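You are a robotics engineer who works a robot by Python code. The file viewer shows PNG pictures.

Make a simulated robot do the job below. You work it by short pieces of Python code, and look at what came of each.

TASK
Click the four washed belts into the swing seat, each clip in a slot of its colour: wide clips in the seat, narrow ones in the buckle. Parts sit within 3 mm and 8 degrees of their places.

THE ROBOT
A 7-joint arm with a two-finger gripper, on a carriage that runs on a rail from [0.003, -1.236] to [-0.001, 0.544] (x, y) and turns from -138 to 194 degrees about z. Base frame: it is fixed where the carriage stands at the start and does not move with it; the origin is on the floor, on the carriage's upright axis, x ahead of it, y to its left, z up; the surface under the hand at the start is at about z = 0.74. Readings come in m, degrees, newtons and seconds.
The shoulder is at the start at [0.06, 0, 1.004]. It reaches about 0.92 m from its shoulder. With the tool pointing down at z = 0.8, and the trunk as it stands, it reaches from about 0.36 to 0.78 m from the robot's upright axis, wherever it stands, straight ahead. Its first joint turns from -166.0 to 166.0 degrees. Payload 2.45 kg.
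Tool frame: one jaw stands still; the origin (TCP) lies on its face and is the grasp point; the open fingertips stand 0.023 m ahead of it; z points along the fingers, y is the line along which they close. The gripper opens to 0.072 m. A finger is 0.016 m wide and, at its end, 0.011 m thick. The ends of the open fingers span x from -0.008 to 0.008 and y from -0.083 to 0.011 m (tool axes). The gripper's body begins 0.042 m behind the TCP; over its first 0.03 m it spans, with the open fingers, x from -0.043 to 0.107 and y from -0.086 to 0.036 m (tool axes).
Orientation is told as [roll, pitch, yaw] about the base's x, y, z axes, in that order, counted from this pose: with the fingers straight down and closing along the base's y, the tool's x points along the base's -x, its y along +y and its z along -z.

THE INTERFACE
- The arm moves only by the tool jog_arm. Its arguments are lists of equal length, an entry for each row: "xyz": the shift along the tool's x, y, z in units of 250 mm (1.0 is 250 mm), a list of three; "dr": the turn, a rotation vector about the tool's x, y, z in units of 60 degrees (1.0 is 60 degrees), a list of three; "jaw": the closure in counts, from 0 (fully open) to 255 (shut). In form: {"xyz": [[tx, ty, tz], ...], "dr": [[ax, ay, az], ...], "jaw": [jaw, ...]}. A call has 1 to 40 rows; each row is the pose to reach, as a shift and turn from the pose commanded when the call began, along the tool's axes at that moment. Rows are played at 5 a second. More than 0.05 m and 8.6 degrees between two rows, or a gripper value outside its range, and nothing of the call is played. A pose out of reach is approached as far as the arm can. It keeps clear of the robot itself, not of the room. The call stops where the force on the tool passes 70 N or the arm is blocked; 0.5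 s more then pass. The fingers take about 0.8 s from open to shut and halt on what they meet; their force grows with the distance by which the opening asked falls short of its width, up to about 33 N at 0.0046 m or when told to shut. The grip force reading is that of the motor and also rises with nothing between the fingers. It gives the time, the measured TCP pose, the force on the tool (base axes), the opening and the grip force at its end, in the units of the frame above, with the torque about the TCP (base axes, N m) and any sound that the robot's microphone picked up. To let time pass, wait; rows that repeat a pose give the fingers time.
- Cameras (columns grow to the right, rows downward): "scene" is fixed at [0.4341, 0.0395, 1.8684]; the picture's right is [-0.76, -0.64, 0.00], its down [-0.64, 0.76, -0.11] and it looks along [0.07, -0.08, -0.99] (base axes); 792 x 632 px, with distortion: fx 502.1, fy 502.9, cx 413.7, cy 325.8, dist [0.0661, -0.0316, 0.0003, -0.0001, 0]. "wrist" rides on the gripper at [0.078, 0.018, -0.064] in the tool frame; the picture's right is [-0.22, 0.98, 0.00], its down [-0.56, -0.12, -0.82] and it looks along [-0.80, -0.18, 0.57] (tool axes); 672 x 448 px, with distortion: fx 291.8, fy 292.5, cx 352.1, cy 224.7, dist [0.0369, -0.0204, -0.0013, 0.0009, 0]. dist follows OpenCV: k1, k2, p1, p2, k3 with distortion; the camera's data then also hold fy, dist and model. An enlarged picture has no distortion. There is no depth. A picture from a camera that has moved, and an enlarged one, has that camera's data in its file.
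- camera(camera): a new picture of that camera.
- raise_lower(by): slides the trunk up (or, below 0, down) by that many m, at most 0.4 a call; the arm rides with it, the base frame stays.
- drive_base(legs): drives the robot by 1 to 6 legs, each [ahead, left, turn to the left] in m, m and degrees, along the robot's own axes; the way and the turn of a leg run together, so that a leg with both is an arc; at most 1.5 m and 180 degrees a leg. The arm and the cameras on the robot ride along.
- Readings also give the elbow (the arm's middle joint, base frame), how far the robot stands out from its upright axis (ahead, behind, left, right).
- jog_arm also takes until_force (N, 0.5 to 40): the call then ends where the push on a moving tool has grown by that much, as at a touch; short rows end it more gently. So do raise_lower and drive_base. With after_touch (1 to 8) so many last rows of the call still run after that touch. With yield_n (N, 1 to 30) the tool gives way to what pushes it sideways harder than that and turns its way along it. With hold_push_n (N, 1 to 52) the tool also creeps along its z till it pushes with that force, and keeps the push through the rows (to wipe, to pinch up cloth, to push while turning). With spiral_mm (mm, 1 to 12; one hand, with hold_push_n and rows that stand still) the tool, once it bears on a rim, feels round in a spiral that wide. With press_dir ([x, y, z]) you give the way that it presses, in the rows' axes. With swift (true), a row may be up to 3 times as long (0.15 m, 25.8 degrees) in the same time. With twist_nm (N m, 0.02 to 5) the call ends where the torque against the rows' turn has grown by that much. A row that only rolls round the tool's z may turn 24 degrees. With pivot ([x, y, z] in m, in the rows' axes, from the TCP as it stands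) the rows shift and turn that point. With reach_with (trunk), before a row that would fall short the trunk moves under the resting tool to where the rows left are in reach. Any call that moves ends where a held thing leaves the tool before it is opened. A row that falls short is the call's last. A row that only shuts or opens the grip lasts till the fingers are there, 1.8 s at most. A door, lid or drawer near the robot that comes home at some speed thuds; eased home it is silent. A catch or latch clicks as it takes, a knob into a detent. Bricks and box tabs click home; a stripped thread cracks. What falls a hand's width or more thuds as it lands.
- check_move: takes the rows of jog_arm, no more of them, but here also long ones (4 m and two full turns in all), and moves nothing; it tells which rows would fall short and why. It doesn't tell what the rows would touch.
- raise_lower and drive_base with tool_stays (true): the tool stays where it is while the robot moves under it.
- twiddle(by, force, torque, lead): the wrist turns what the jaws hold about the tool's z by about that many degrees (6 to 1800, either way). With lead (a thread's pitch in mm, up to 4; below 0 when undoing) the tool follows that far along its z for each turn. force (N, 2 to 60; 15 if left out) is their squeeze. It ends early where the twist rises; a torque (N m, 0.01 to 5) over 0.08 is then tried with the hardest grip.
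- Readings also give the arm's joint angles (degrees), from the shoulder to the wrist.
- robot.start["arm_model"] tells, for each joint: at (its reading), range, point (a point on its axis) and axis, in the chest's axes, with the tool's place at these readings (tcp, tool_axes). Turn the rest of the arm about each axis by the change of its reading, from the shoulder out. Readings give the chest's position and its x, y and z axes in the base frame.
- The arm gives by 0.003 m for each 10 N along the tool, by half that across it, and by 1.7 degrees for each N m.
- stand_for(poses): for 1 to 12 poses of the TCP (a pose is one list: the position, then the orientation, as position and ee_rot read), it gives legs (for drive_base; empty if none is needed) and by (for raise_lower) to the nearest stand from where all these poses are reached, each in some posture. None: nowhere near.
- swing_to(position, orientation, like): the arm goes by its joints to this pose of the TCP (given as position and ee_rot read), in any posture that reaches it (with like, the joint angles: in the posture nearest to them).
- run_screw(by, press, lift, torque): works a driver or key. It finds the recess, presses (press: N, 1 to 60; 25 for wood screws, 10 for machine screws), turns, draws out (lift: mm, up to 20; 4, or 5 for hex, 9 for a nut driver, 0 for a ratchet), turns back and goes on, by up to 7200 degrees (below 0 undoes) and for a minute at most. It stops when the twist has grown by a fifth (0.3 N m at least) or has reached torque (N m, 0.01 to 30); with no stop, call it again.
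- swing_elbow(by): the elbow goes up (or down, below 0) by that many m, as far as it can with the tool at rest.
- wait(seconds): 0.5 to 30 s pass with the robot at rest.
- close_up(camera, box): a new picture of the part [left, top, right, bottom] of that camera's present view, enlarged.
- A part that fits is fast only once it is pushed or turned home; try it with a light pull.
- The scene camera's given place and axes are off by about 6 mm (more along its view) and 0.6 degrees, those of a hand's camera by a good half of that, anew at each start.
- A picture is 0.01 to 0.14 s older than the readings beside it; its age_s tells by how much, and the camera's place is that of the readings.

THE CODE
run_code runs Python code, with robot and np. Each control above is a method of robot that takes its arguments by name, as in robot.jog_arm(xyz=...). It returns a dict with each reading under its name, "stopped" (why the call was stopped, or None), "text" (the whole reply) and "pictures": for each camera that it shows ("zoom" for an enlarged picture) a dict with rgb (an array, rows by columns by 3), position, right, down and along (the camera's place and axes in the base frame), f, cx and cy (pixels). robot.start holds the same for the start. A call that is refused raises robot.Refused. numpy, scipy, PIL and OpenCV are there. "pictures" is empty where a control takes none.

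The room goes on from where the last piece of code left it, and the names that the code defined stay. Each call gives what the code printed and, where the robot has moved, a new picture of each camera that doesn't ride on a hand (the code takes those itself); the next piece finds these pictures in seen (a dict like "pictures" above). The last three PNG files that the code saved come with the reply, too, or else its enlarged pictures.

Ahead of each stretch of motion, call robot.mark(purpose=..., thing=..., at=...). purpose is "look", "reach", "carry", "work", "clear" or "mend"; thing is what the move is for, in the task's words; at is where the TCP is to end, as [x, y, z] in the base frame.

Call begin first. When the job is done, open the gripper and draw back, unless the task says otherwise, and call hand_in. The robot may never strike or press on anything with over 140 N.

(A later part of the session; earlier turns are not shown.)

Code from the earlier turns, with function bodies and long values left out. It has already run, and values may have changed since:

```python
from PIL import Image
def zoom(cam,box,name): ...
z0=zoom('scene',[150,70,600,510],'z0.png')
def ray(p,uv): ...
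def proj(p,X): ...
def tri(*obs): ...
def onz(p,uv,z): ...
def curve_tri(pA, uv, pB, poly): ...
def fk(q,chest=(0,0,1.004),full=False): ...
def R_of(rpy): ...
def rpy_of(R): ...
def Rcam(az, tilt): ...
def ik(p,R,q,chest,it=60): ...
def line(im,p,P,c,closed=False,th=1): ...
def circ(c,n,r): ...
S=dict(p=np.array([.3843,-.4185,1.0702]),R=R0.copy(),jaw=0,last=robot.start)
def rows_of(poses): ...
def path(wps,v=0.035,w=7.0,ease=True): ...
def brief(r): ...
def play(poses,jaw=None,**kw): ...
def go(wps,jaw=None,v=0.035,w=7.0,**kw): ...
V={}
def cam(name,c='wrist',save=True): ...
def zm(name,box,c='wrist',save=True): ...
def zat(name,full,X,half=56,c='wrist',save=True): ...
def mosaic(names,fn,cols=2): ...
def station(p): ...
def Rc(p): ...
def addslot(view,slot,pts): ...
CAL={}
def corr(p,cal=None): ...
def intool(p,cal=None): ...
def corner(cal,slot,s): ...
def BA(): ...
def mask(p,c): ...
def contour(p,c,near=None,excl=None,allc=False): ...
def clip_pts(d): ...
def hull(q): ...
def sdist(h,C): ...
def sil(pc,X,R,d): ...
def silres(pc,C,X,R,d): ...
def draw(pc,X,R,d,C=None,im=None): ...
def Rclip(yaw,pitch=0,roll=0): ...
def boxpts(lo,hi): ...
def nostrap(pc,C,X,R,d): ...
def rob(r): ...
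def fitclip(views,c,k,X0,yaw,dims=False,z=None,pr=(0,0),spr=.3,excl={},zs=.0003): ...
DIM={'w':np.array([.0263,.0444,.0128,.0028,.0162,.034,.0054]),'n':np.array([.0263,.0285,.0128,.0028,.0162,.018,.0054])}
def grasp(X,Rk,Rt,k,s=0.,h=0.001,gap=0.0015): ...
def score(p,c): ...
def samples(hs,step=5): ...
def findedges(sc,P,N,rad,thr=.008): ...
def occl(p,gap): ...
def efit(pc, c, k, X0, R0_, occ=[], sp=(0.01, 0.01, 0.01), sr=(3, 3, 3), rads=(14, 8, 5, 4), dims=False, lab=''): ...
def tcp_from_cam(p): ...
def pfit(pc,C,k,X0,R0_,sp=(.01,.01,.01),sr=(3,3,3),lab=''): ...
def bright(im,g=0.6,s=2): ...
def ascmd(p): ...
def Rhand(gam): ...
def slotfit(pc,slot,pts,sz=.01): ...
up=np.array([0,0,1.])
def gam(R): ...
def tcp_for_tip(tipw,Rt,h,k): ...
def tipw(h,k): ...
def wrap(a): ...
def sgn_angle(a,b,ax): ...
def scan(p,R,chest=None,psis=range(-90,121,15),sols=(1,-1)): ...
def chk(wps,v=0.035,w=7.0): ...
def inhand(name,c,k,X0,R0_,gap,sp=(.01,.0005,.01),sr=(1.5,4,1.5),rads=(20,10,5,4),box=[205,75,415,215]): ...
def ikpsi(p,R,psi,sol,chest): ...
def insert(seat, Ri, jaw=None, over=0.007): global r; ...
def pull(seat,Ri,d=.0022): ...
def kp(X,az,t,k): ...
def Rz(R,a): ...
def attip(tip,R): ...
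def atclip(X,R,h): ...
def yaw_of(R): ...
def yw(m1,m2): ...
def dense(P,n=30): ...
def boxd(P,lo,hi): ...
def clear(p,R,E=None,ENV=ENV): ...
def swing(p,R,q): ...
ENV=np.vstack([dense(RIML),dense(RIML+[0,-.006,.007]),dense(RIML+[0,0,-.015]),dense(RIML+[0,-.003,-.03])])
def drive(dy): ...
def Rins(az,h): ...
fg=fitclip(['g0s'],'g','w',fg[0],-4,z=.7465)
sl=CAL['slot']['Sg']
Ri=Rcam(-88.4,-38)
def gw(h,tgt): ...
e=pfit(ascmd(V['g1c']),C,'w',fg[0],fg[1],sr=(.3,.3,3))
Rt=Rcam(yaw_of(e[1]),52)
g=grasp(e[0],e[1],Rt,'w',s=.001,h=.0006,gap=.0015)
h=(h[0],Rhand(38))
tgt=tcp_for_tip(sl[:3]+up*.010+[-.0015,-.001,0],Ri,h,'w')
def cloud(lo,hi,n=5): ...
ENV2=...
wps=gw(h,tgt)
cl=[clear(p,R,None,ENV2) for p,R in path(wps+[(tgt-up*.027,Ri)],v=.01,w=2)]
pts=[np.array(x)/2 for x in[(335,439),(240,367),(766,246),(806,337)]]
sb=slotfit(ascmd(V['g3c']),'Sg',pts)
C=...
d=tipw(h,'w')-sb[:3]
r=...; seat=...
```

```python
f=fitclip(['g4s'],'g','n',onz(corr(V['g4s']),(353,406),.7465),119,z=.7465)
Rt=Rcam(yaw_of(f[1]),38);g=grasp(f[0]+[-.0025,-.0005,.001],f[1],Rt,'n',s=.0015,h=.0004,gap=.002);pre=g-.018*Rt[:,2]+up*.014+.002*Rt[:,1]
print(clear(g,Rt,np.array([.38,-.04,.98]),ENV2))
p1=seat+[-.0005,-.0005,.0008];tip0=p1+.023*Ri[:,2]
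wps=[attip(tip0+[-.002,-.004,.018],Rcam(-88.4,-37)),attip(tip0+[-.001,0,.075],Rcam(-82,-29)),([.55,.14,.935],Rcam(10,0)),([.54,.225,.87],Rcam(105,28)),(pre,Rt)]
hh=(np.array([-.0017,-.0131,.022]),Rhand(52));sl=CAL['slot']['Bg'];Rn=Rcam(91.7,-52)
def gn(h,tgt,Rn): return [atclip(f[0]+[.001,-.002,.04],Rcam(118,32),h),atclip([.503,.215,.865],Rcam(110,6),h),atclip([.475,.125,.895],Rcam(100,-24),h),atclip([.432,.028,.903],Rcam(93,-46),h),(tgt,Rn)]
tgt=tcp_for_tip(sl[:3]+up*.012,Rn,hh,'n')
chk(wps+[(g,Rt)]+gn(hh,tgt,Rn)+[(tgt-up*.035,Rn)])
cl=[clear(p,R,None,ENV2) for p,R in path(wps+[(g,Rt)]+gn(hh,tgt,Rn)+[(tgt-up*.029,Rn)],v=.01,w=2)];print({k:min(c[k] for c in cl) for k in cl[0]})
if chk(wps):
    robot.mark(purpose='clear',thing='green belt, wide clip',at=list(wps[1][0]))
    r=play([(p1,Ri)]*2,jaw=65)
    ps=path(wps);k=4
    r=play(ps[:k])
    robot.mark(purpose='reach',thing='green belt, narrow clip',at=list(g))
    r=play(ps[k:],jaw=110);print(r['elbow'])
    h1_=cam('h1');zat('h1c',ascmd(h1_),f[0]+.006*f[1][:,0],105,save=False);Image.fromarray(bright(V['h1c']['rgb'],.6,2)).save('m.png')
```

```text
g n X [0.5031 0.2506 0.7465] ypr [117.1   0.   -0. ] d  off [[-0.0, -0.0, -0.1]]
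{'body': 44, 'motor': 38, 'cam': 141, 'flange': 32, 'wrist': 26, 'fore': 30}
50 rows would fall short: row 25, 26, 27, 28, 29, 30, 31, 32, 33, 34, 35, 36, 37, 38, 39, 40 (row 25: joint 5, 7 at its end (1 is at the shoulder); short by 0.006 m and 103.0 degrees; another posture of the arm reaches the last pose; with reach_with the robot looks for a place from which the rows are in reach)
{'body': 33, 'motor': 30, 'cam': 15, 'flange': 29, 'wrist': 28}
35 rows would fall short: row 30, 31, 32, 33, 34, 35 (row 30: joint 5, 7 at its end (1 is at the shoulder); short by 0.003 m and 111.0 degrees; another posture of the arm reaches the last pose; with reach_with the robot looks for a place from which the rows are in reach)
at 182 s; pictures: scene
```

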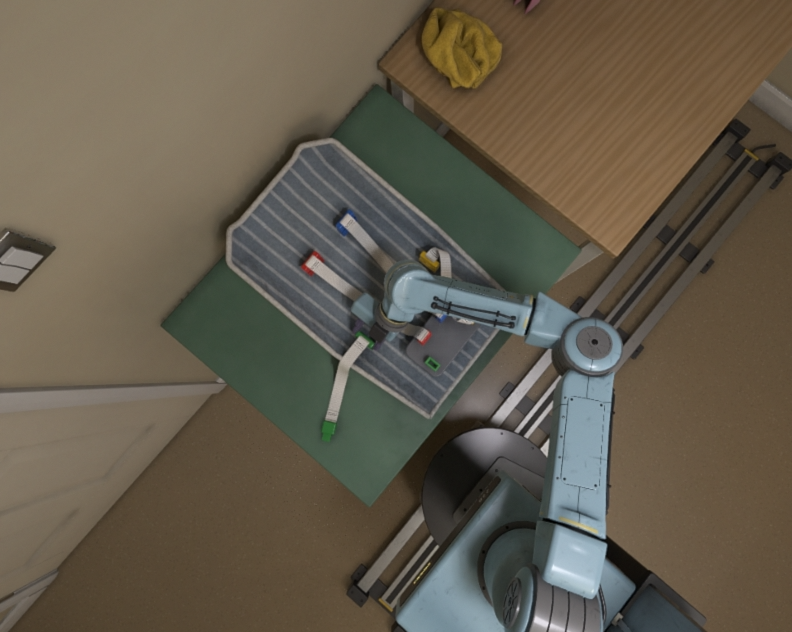

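```python
wps=[attip(tip0+[-.002,-.004,.018],Rcam(-88.4,-37)),attip(tip0+[-.001,.005,.105],Rcam(-82,-35))]
ch=np.array(S['last']['chest position']);mid=pre+[0,-.005,.105]
q0,_=ikpsi(wps[1][0],wps[1][1],85,-1,ch);q1,E=ikpsi(mid,Rt,85,-1,ch);print(q0,q1,E);low=1
for s in np.linspace(0,1,21):
    pp,RR,pts,axs=fk(q0+(q1-q0)*s,ch,True);c_=clear(pp,RR,pts[3],ENV2);c_['fing']=int(1e3*boxd((ENV2-pp)@RR,(-.01,-.068,-.042),(.01,.014,.023)).min());low=min(low,min(c_.values())/1e3)
    if round(s*20)%4==0:print(pp.round(3),(pp+RR@[.107,.018,-.06]).round(3),c_)
print('low',low)
if low>.03 and np.all(np.abs(q1[4:])<160) and chk(wps):
    robot.mark(purpose='clear',thing='green belt, wide clip',at=list(wps[1][0]))
    r=play([(p1,Ri)]*2,jaw=65)
    r=go(wps)
    robot.mark(purpose='reach',thing='green belt, narrow clip',at=list(g))
    r=swing(mid,Rt,q1)
    chk([(pre,Rt),(g,Rt)]+gn(hh,tgt,Rn)+[(tgt-up*.035,Rn)])
    if not r['stopped'] and chk([(pre,Rt),(g,Rt)],v=.025):
        r=go([(pre,Rt)],v=.025,jaw=110);print(r['elbow'])
        h1_=cam('h1');zat('h1c',ascmd(h1_),f[0]+.006*f[1][:,0],105,save=False);Image.fromarray(bright(V['h1c']['rgb'],.6,2)).save('m.png')
```

```text
[ 67.3156  88.747   84.428   96.1058 150.2555 -87.5113 129.547 ] [ 48.5795  91.5117  81.6425 101.5108 146.3099 -80.2639 -50.8493] [ 0.3561 -0.1014  1.0889]
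[0.538 0.042 0.93 ] [ 0.537 -0.081  0.918] {'body': 88, 'motor': 105, 'cam': 53, 'flange': 104, 'wrist': 160, 'fore': 157, 'fing': 83}
[0.542 0.081 0.923] [ 0.613 -0.021  0.916] {'body': 101, 'motor': 114, 'cam': 106, 'flange': 110, 'wrist': 158, 'fore': 152, 'fing': 72}
[0.543 0.119 0.917] [0.656 0.072 0.936] {'body': 108, 'motor': 115, 'cam': 79, 'flange': 122, 'wrist': 157, 'fore': 147, 'fing': 58}
[0.541 0.158 0.911] [0.65  0.172 0.968] {'body': 94, 'motor': 98, 'cam': 94, 'flange': 109, 'wrist': 163, 'fore': 142, 'fing': 69}
[0.536 0.195 0.905] [0.598 0.248 0.999] {'body': 95, 'motor': 82, 'cam': 157, 'flange': 106, 'wrist': 150, 'fore': 140, 'fing': 96}
[0.528 0.232 0.899] [0.522 0.283 1.012] {'body': 111, 'motor': 92, 'cam': 209, 'flange': 115, 'wrist': 143, 'fore': 140, 'fing': 113}
low 0.053
5 rows every row is in reach
t 183.1 pos [0.5373, 0.0372, 0.8244] rot [0.0, -37.9, 91.4] F [-3.1, -2.6, 0.0] M [-0.03, -0.01, 0.06] gap 0.0534 0.0 q [69.5, 103.0, 83.2, 93.5, 137.3, -83.9, 130.0] stop None
  > joints allow a turn about the tool's z of: [70.0, -310.0]
  off mm [-0.2  0.9  0.2] deg [-0.1 -0.  -0.2]
t 184.6 pos [0.5367, 0.0449, 0.9309] rot [-0.4, -35.1, 98.2] F [0.2, -0.1, 1.0] M [0.01, 0.0, -0.01] gap 0.0534 0.0 q [67.7, 92.2, 87.8, 96.7, 148.0, -90.9, 133.1] stop None
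  > joints allow a turn about the tool's z of: [60.0, -340.0]
  off mm [-1.2  2.5  1. ] deg [ 0.15 -0.31 -0.03]
t 190.0 pos [0.5265, 0.2308, 0.9003] rot [0.1, 38.0, -63.0] F [0.5, 0.5, -0.4] M [0.01, 0.03, -0.02] gap 0.0534 0.0 q [48.9, 93.6, 84.0, 101.6, 145.2, -83.2, -48.2] stop None
  off [-1.1772 -1.516   1.0941] [ 0.0358 -0.0702 -0.1561] [0.0006, 0.1775, 1.1053]
21 rows every row is in reach
8 rows every row is in reach
t 191.6 pos [0.5272, 0.2363, 0.794] rot [0.1, 38.0, -63.0] F [0.2, 1.0, -0.3] M [0.0, 0.0, -0.01] gap 0.0408 0.0 q [47.8, 103.7, 78.4, 96.4, 135.0, -79.9, -53.7] stop None
  > joints allow a turn about the tool's z of: [260.0, -130.0]
  off mm [-0.5 -1.  -0.2] deg [ 0.04 -0.07 -0.16]
[0.3496, -0.0898, 1.0012]
at 192 s; pictures: scene, h1.png, m.png
```

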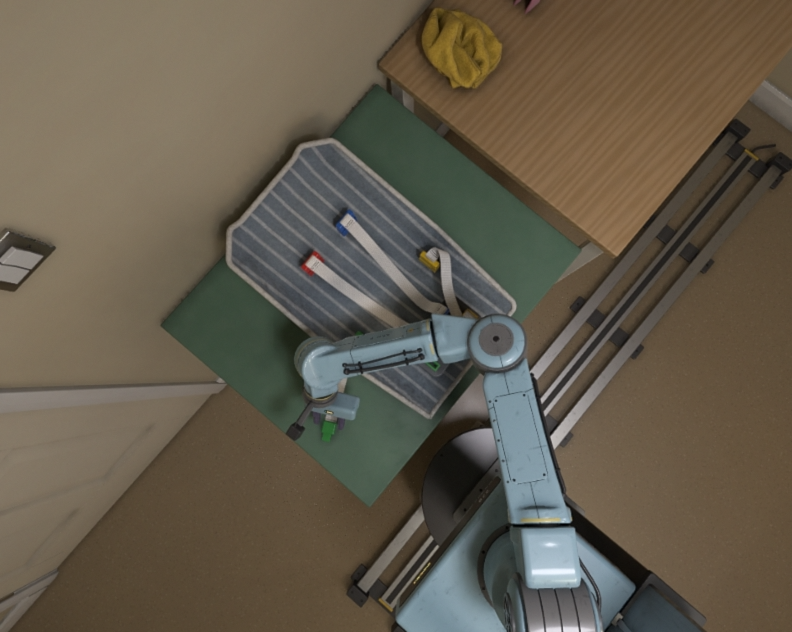

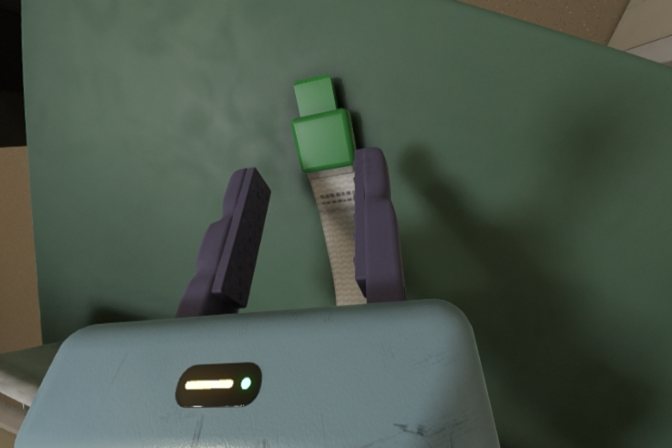

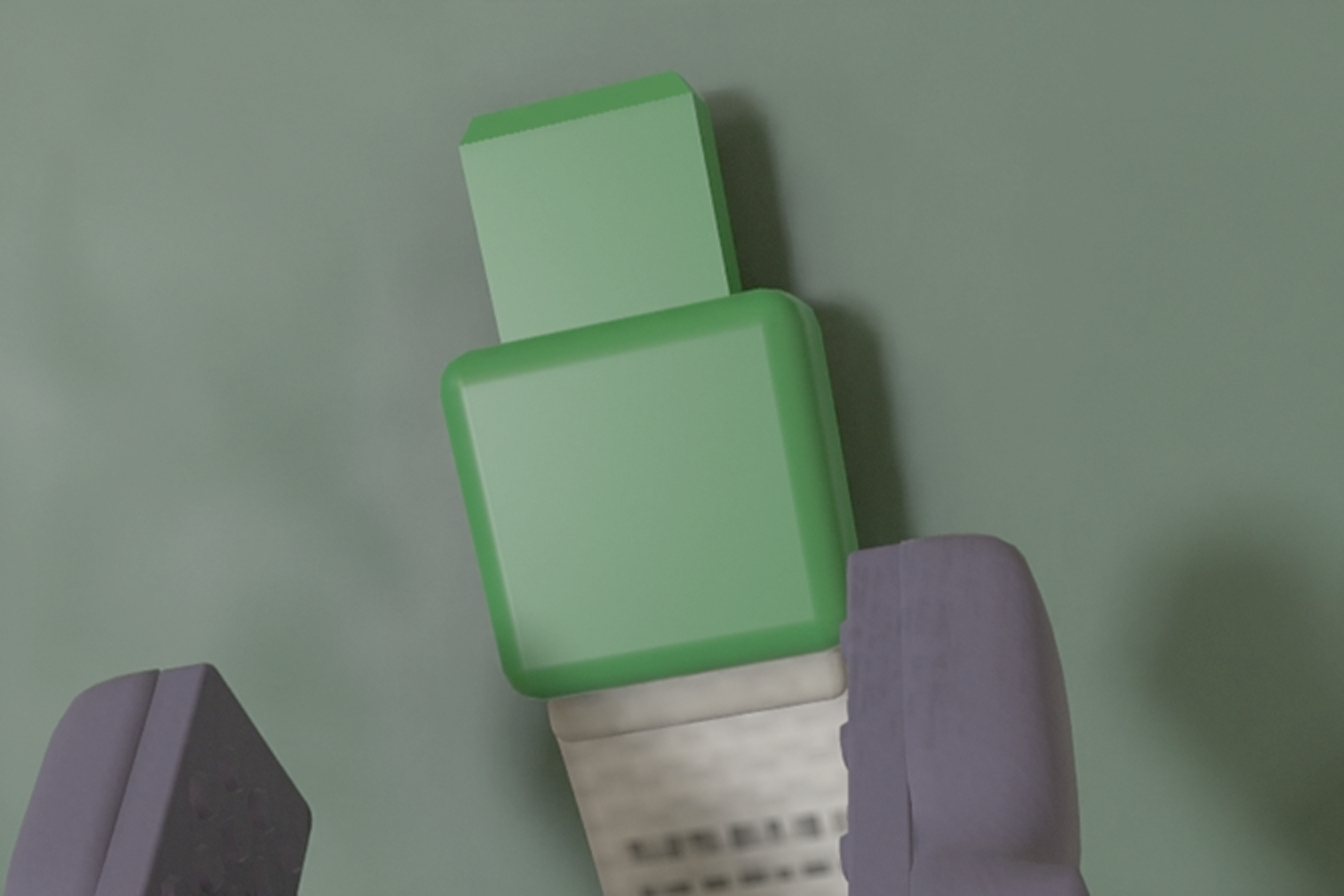

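```python
C=np.array([(441,400),(472,535),(502,665),(535,698),(470,351),(760,288),(805,302),(823,340),(840,440),(857,535),(461,160),(498,335),(711,125),(741,282),(485,114),(575,93),(665,71)])/2
e=pfit(ascmd(V['h1c']),C,'n',f[0],f[1],sr=(.5,.5,5));print(yaw_of(e[1]))
Rt=Rcam(yaw_of(e[1]),38);g=grasp(np.r_[e[0][:2],np.clip(e[0][2]-.0008,.7455,.7485)],e[1],Rt,'n',s=.001,h=.0003,gap=.0018);print(g,clear(g,Rt,np.array([.35,-.09,.98]),ENV2))
r=go([(g,Rt)],v=.01,until_force=4);print(r['elbow'])
if not r['stopped']:
    r=play([(S['p'],S['R'])],jaw=190)
zm('h2c',[205,75,415,215],save=False);Image.fromarray(bright(V['h2c']['rgb'],.7,2)).save('m.png')
```

```text
X [0.5009 0.252  0.7478] drot [-0.1  0.3  0.8] sd [0.15 0.07 0.49 0.49 0.46 0.26] res [ 0.1  0.3  0.4 -0.1  1.1  1.   0.5  0.7  0.3  0.3  0.   1.  -0.1  0.2
 -0.5 -1.  -0.9]
117.89573492838898
[0.5213 0.2479 0.7655] {'body': 44, 'motor': 40, 'cam': 142, 'flange': 33, 'wrist': 26, 'fore': 27}
t 193.4 pos [0.5201, 0.247, 0.7654] rot [0.1, 38.0, -62.0] F [-0.3, 1.0, 0.0] M [0.05, 0.0, -0.03] gap 0.0408 0.0 q [46.3, 104.1, 74.4, 95.7, 133.4, -75.4, -57.2] stop None
  > joints allow a turn about the tool's z of: [260.0, -120.0]
  off mm [-1.2 -0.9 -0.1] deg [ 0.04 -0.07  0.04]
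[0.3542, -0.0798, 0.9959]
t 194.2 pos [0.52, 0.247, 0.7655] rot [0.0, 38.0, -62.2] F [-0.6, -1.0, 0.3] M [0.01, 0.04, 0.03] gap 0.0275 29.7 q [46.4, 104.1, 74.4, 95.7, 133.5, -75.4, -57.2] stop None
  > mean force: [-0.06, -0.13, 0.01]
  > joints allow a turn about the tool's z of: [260.0, -120.0]
  off mm [-1.3 -0.9  0. ] deg [-0.  -0.  -0.1]
at 194 s; pictures: scene, m.png
```

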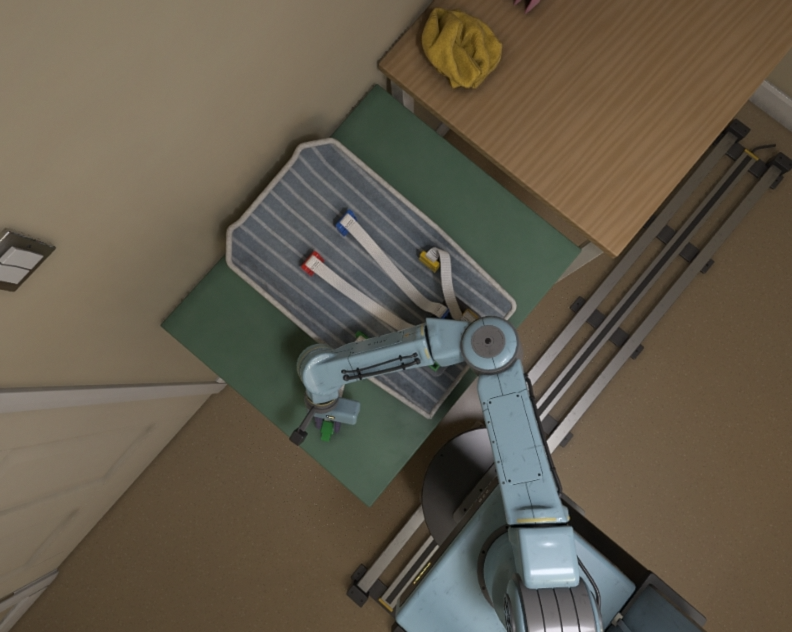

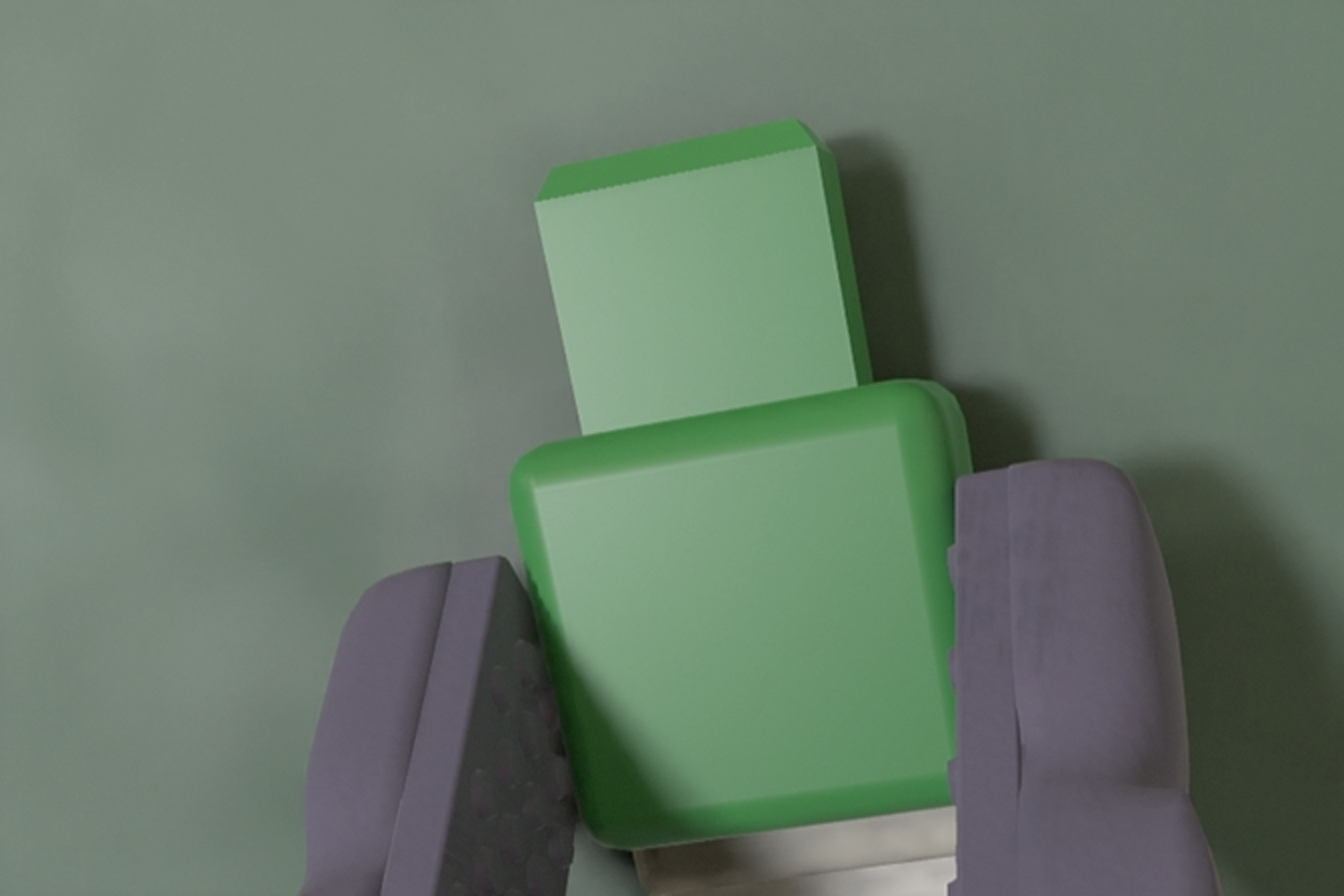

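```python
C=np.array([(509,495),(543,650),(578,810),(620,850),(535,447),(910,378),(955,395),(972,460),(536,218),(580,425),(838,175),(873,375),(568,164),(680,141),(785,120)])/2
h=pfit(intool(V['h2c']),C,'n',np.array([-.0014,-.0135,.0228]),Rhand(52),sp=(.01,.001,.01),sr=(.7,.7,.7));print(gam(h[1]))
h=(h[0],Rhand(52));Ri=Rn;tgt=tcp_for_tip(sl[:3]+up*.012+[-.001,0,0],Ri,h,'n')
wps=gn(h,tgt,Ri);wps[0]=atclip(e[0]+[.001,-.002,.04],Rcam(118,32),h)
if chk(wps+[(tgt-up*.036,Ri)],v=.03,w=6.5):
    robot.mark(purpose='carry',thing='green belt, narrow clip',at=list(tgt-up*.028))
    r=go(wps,v=.03,w=6.5);print(r['elbow'])
    h3_=cam('h3');zm('h3c',[200,10,470,190],save=False);Image.fromarray(bright(V['h3c']['rgb'],.6,2)).save('m.png');zm('h3s',[335,285,485,405],'scene')
```

```text
X [-0.0012 -0.013   0.0227] drot [-0.   0.4 -0.1] sd [0.21 0.12 0.31 0.68 0.63 0.26] res [ 0.   0.2  0.9  0.4  1.7  2.1  1.5  0.8  0.4  0.6  0.   0.2 -0.9 -1.2
 -1.7]
51.57000720149794
19 rows every row is in reach
t 198.1 pos [0.4321, 0.0176, 0.9001] rot [0.1, -51.7, -88.2] F [-0.6, 0.0, 0.4] M [-0.01, 0.0, -0.03] gap 0.0275 29.8 q [31.3, 57.3, 35.1, 131.1, 108.7, -96.7, 26.2] stop None
  > joints allow a turn about the tool's z of: [150.0, -230.0]
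  off mm [ 1.5 -1.8  1.5] deg [ 0.3  -0.05  0.18]
[0.3766, 0.0091, 1.2961]
at 199 s; pictures: scene, h3.png, m.png, h3s.png
```

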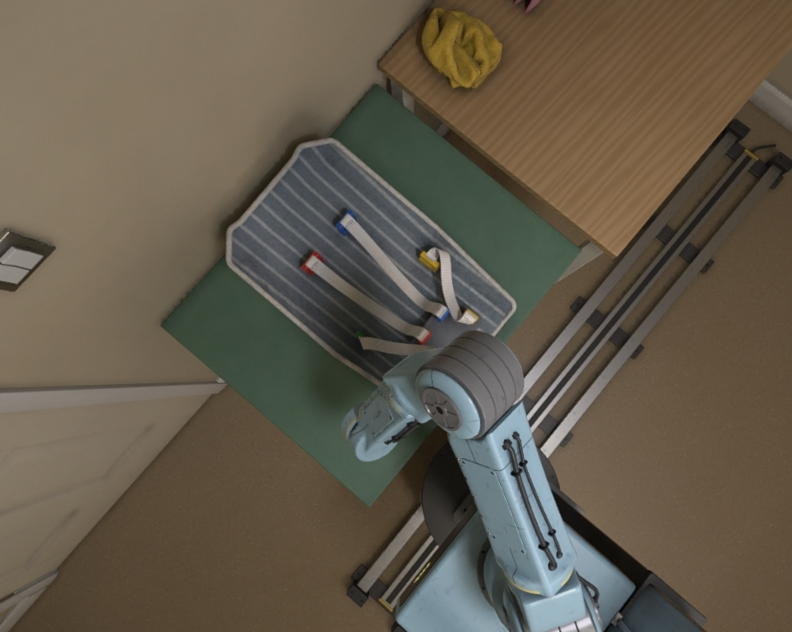

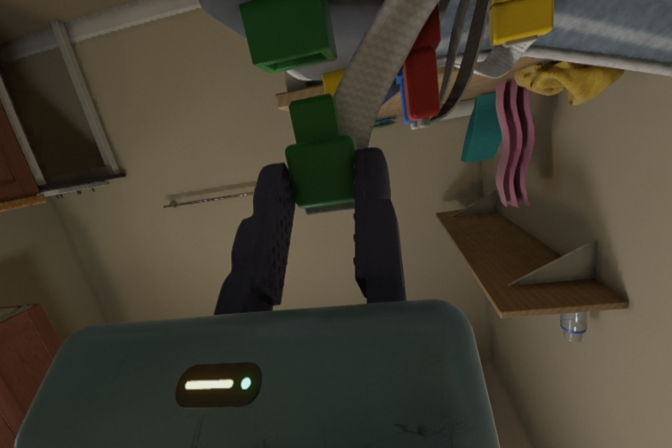

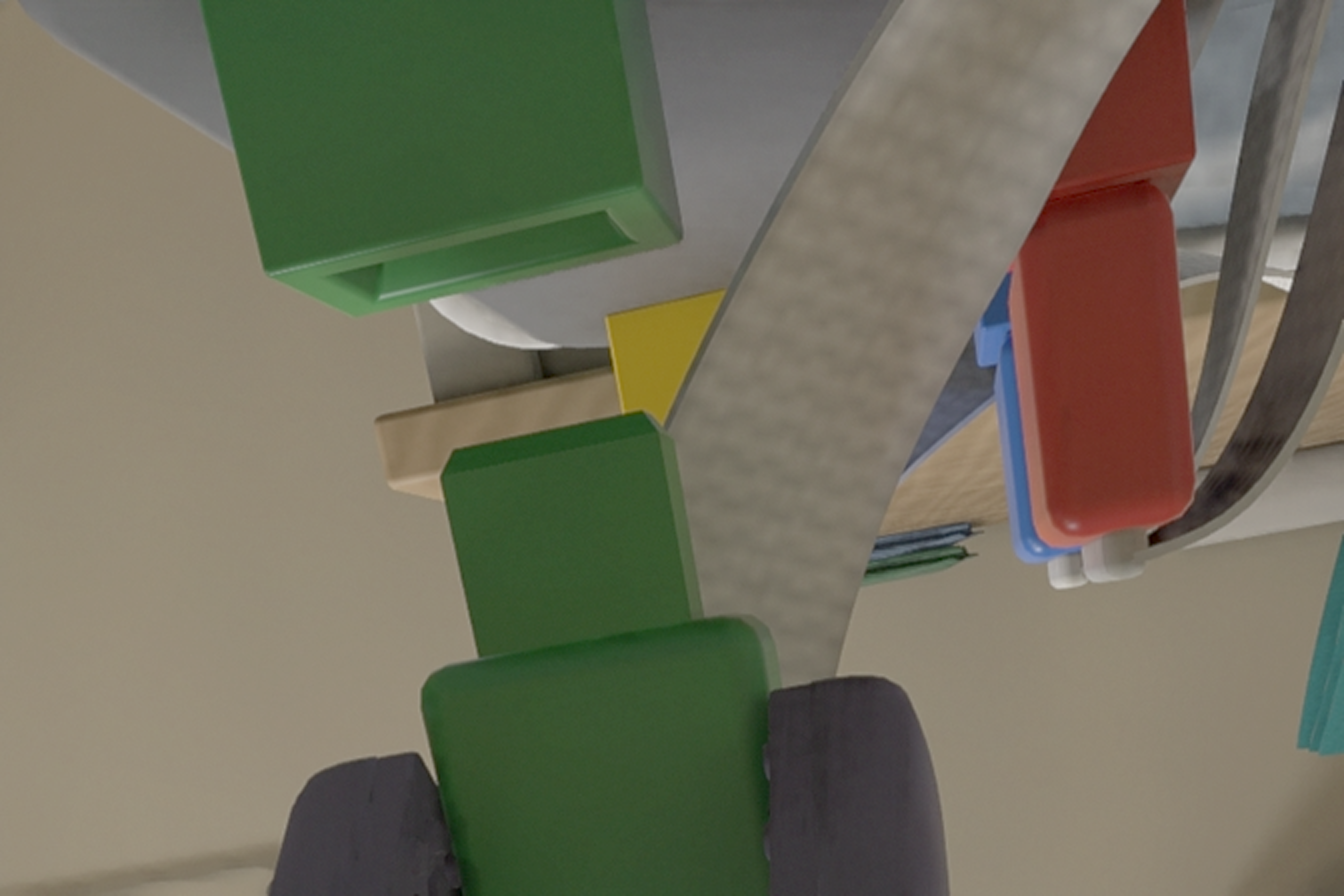

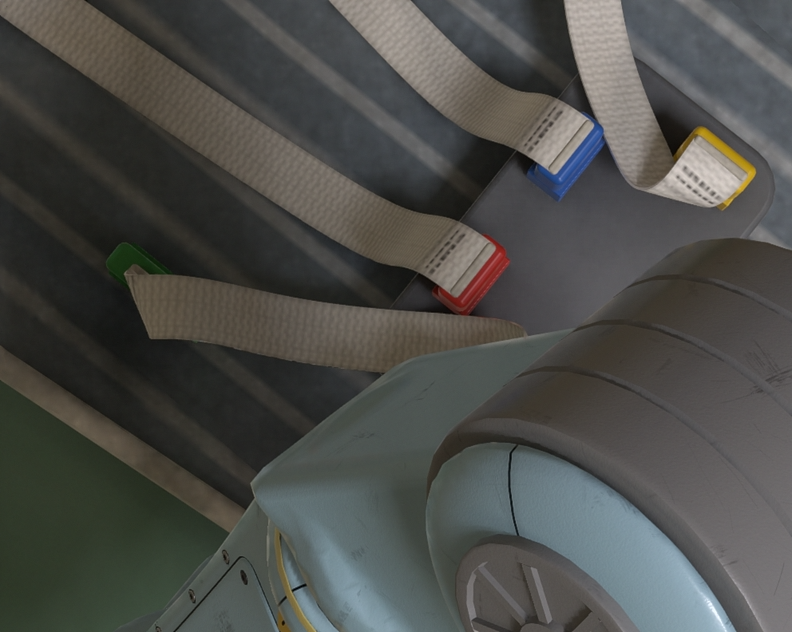

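```python
pts=[np.array(x)/2 for x in[(642,183),(684,239),(357,318),(265,274)]]
sb=slotfit(ascmd(V['h3c']),'Bg',pts)
C=np.array([(443,490),(477,648),(679,460),(703,608),(468,447),(550,430),(632,412),(448,666),(732,615),(766,630),(421,710),(780,675)])/2
print('clip outline px',(silres(intool(V['h3c']),C,h[0],h[1],DIM['n'])-.5).round(1))
d=tipw(h,'n')-sb[:3];print('tip - slot',d*1e3)
if np.linalg.norm(d[:2])<.004:
    seat=tcp_for_tip(sb[:3]-up*.0162,Ri,h,'n')
    robot.mark(purpose='work',thing='green belt, narrow clip',at=list(seat))
    ok=insert(seat,Ri);print(ok)
    if ok and not r['stopped']: r=pull(seat,Ri,.0026)
    zm('h4c',[200,50,440,210],save=False);Image.fromarray(bright(V['h4c']['rgb'],.6,1)).save('m.png')
```

```text
Bg [0.4161 0.0018 0.8436 0.031 ] res [-0.2  0.7  0.6 -0.4 -1.  -1.2  0.5  0.7]
clip outline px [-0.8 -0.5  0.9 -0.1 -1.2 -1.5 -1.2  0.7  0.5 -1.  -0.1  0. ]
tip - slot [ 2.1172 -1.3691 12.6249]
t 201.1 pos [0.4293, 0.0207, 0.8768] rot [0.0, -52.0, -88.3] F [0.9, 0.9, -0.2] M [0.04, -0.06, 0.0] gap 0.0275 30.1 q [29.4, 60.3, 32.6, 130.2, 107.4, -96.6, 29.0] stop None
  > joints allow a turn about the tool's z of: [150.0, -230.0]
  off mm [ 0.8 -0.1  1. ] deg [ 0.  0. -0.]
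t 203.9 pos [0.4309, 0.0216, 0.8708] rot [-0.2, -52.5, -87.9] F [2.5, 2.1, -0.3] M [-0.16, -0.01, 0.0] gap 0.0275 29.8 q [28.9, 61.4, 32.1, 129.8, 107.0, -97.3, 29.8] stop stopped in row 9: the force on the tool changed by as much as was asked; the commanded pose now lies on the row's line, as far along as the tool got
  > joints allow a turn about the tool's z of: [150.0, -230.0]
  > heard: snap
  > stopped in row 9: the force on the tool changed by as much as was asked; the commanded pose now lies on the row's line, as far along as the tool got
  off mm [2.4 0.8 8. ] deg [-0.5   0.11  0.24]
  resync
True
at 204 s; pictures: scene, m.png
```

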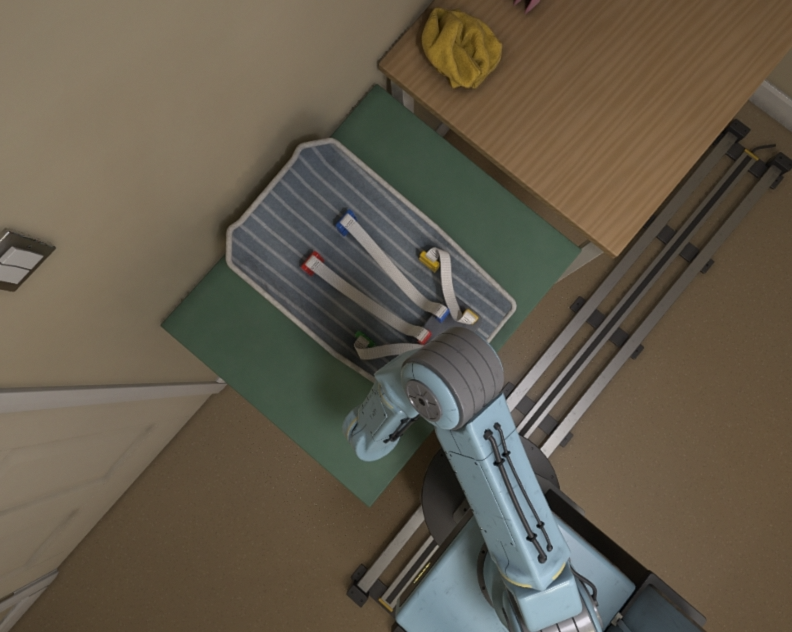

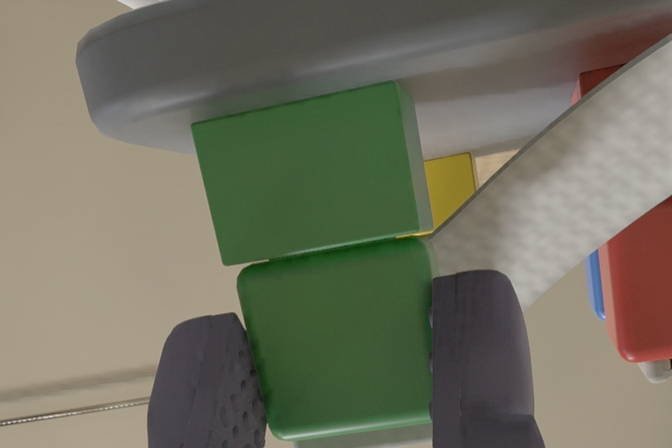

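```python
pn=S['p'].copy();zb=S['last']['position'][2]
r=play([(pn+up*.0012,Ri),(pn+up*.002,Ri)])
if r['ft_force'][2]<-3 and r['position'][2]-zb<.001:
    tip0=pn+.023*Ri[:,2]
    wps=[attip(tip0+[.002,.005,.02],Ri),attip(tip0+[.006,.04,.085],Rcam(91.7,-45)),attip([.46,.24,1.02],Rcam(91.7,-20))]
    if chk(wps):
        robot.mark(purpose='clear',thing='green belt, narrow clip',at=list(wps[-1][0]))
        r=play([(pn,Ri)]*2,jaw=110)
        ps=path(wps);r=play(ps,jaw=[110]*3+[0]*(len(ps)-3))
        k1=cam('k1');zm('k1s',[280,190,520,400],'scene')
```

```text
t 204.5 pos [0.4309, 0.0216, 0.8708] rot [-0.1, -52.4, -87.9] F [4.1, 0.5, -8.9] M [-0.16, -0.05, 0.0] gap 0.0275 29.7 q [28.9, 61.3, 32.0, 129.9, 106.9, -97.1, 29.8] stop None
  > joints allow a turn about the tool's z of: [150.0, -230.0]
  off mm [ 0.  0. -2.] deg [-0.4   0.05  0.32]
11 rows every row is in reach
t 205.2 pos [0.4312, 0.0213, 0.8711] rot [0.1, -51.8, -88.1] F [6.1, 0.4, 1.4] M [-0.01, -0.09, 0.1] gap 0.0412 0.0 q [29.2, 61.2, 32.3, 130.0, 106.5, -96.6, 29.5] stop None
  > joints allow a turn about the tool's z of: [150.0, -230.0]
  off mm [ 0.3 -0.3  0.3] deg [ 0.2  -0.06  0.28]
t 207.9 pos [0.4547, 0.2461, 1.0395] rot [0.1, -20.1, -88.3] F [-0.1, 0.6, -0.7] M [0.03, 0.01, 0.02] gap 0.0716 0.0 q [28.3, 41.3, 64.5, 121.6, 144.0, -81.8, 3.1] stop None
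  > joints allow a turn about the tool's z of: [200.0, -230.0]
  off mm [-5.1 -1.8 -2.1] deg [-0.1  -0.1   0.03]
at 208 s; pictures: scene, k1.png, k1s.png
```

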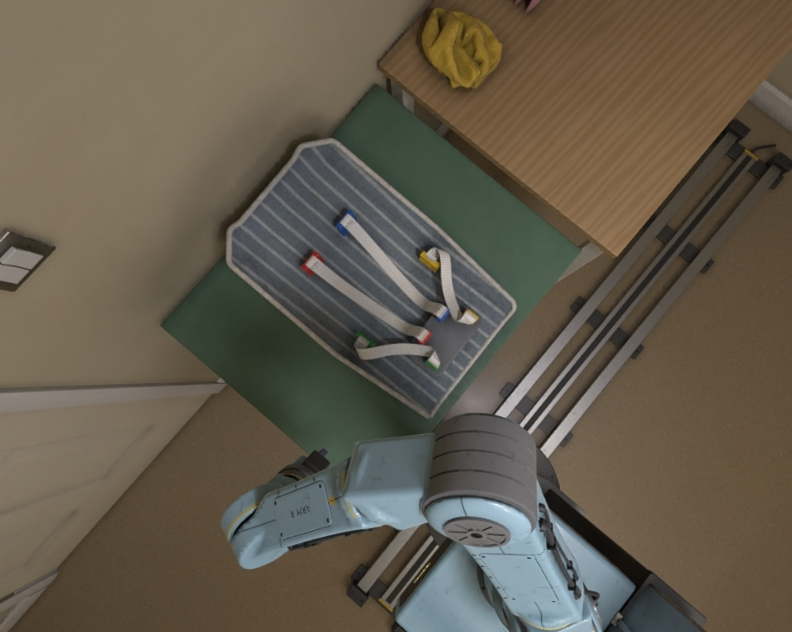

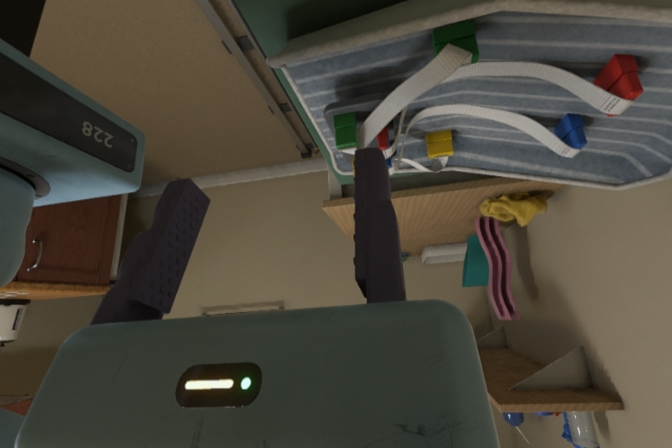

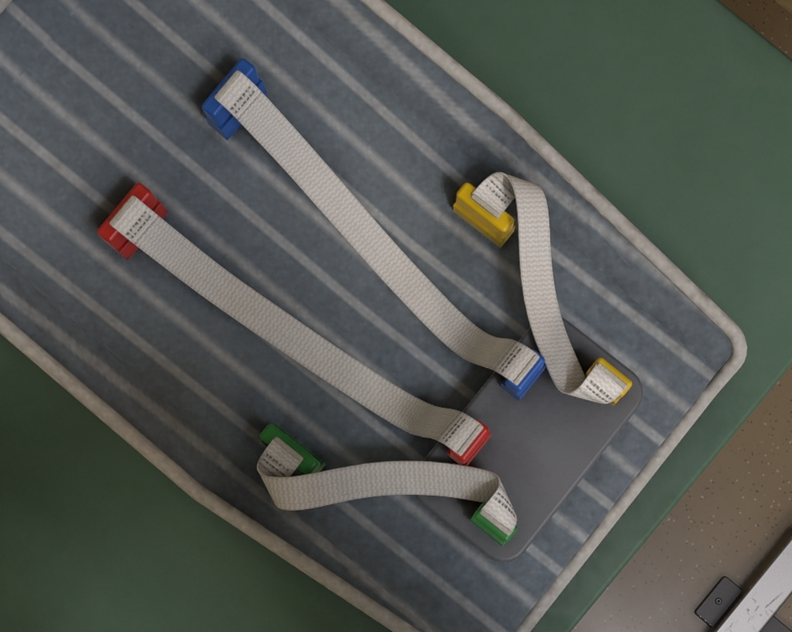

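```python
K1=corr(k1)
for n in('Sg','Sr','Sb','Sy','Bg'): zat('k'+n,K1,CAL['slot'][n][:3],56,save=False)
mosaic([bright(V['k'+n]['rgb'],.65,1) for n in('Sg','Sr','Sb','Sy','Bg')],'m.png',3)
p=zm('kz',[150,70,600,510],'scene',save=False)
Image.fromarray((p['rgb']//2+z0['rgb']//2)).save('blend.png')
```

```text
at 208 s; pictures: blend.png
```

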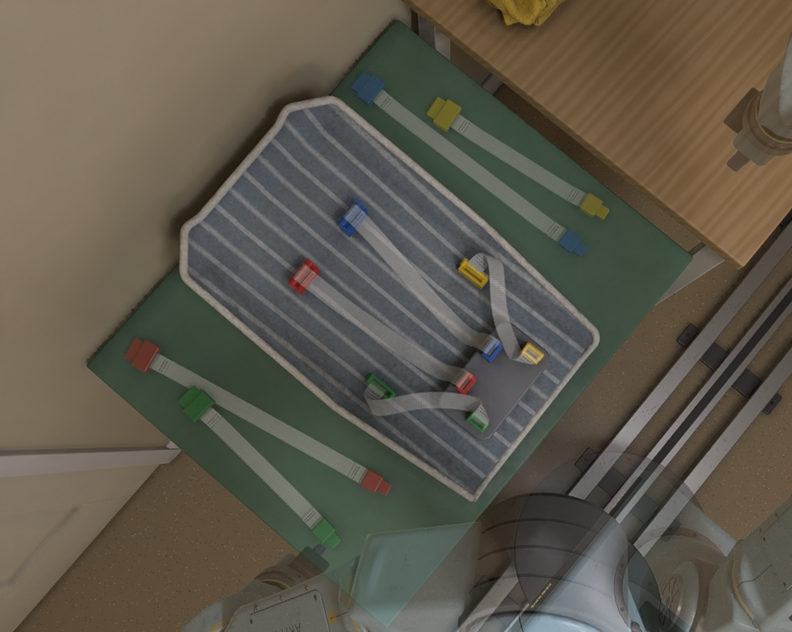

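View /workdir/runs/start0/m.png

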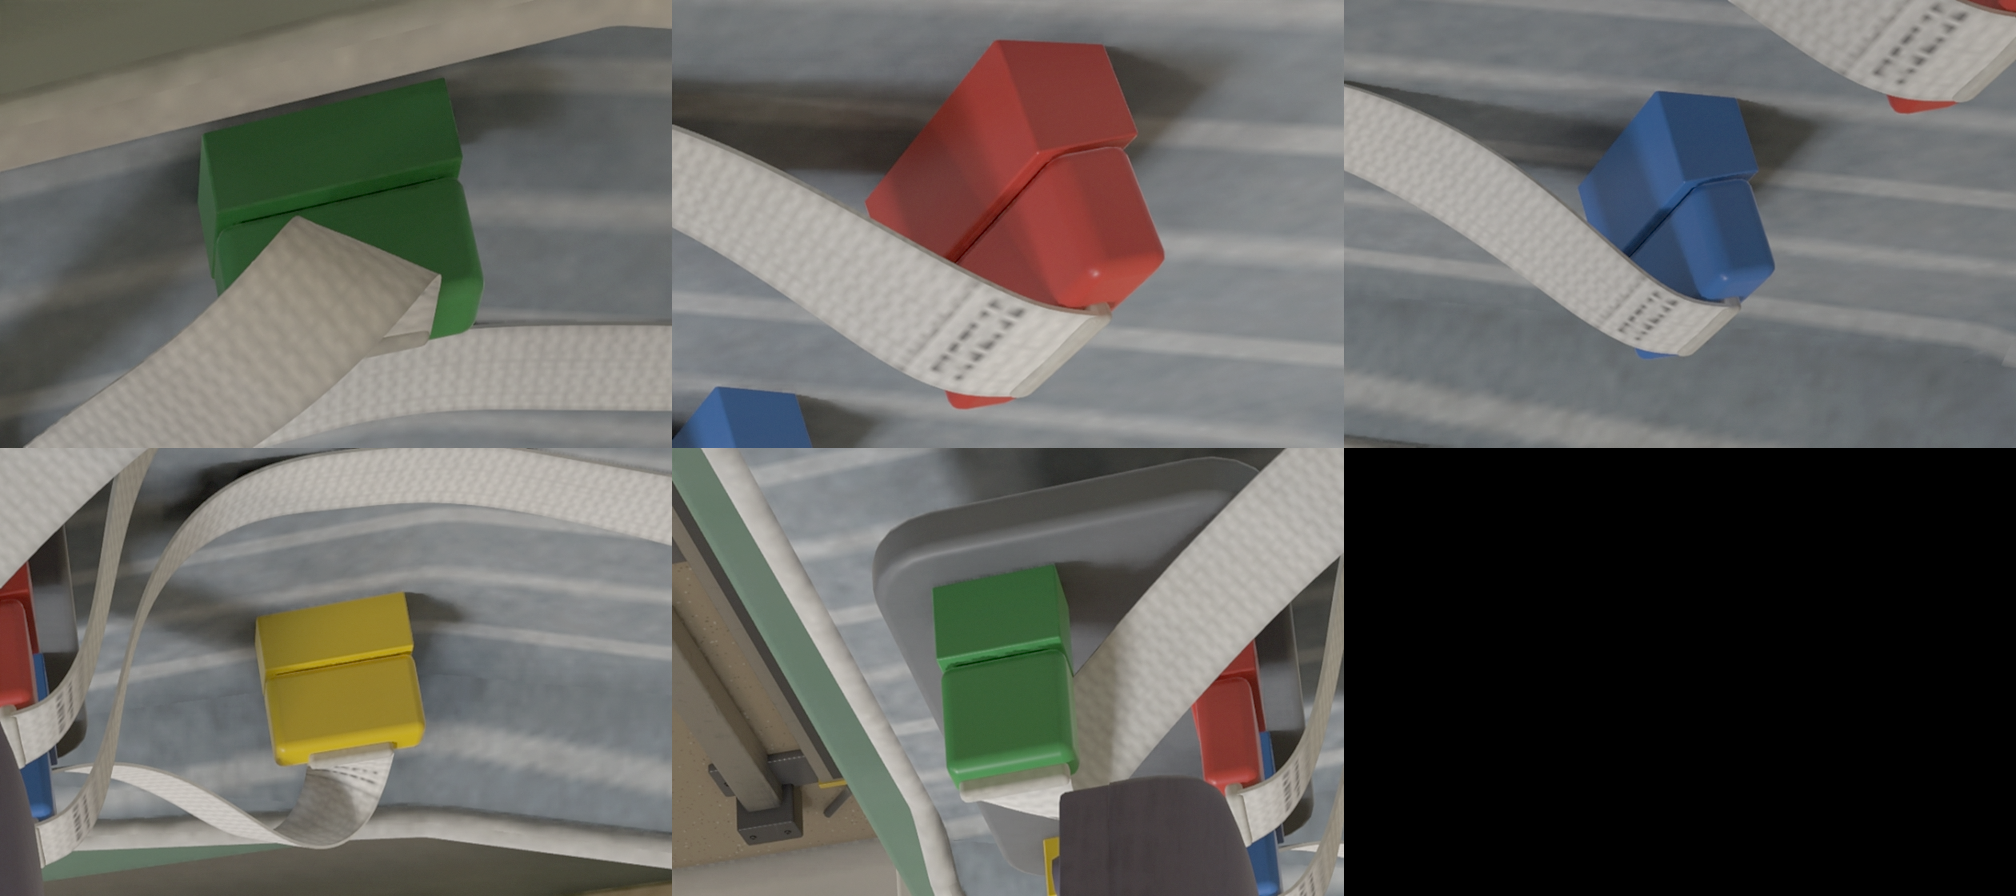

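Request:
hand_in()

```text
Handed in.
```

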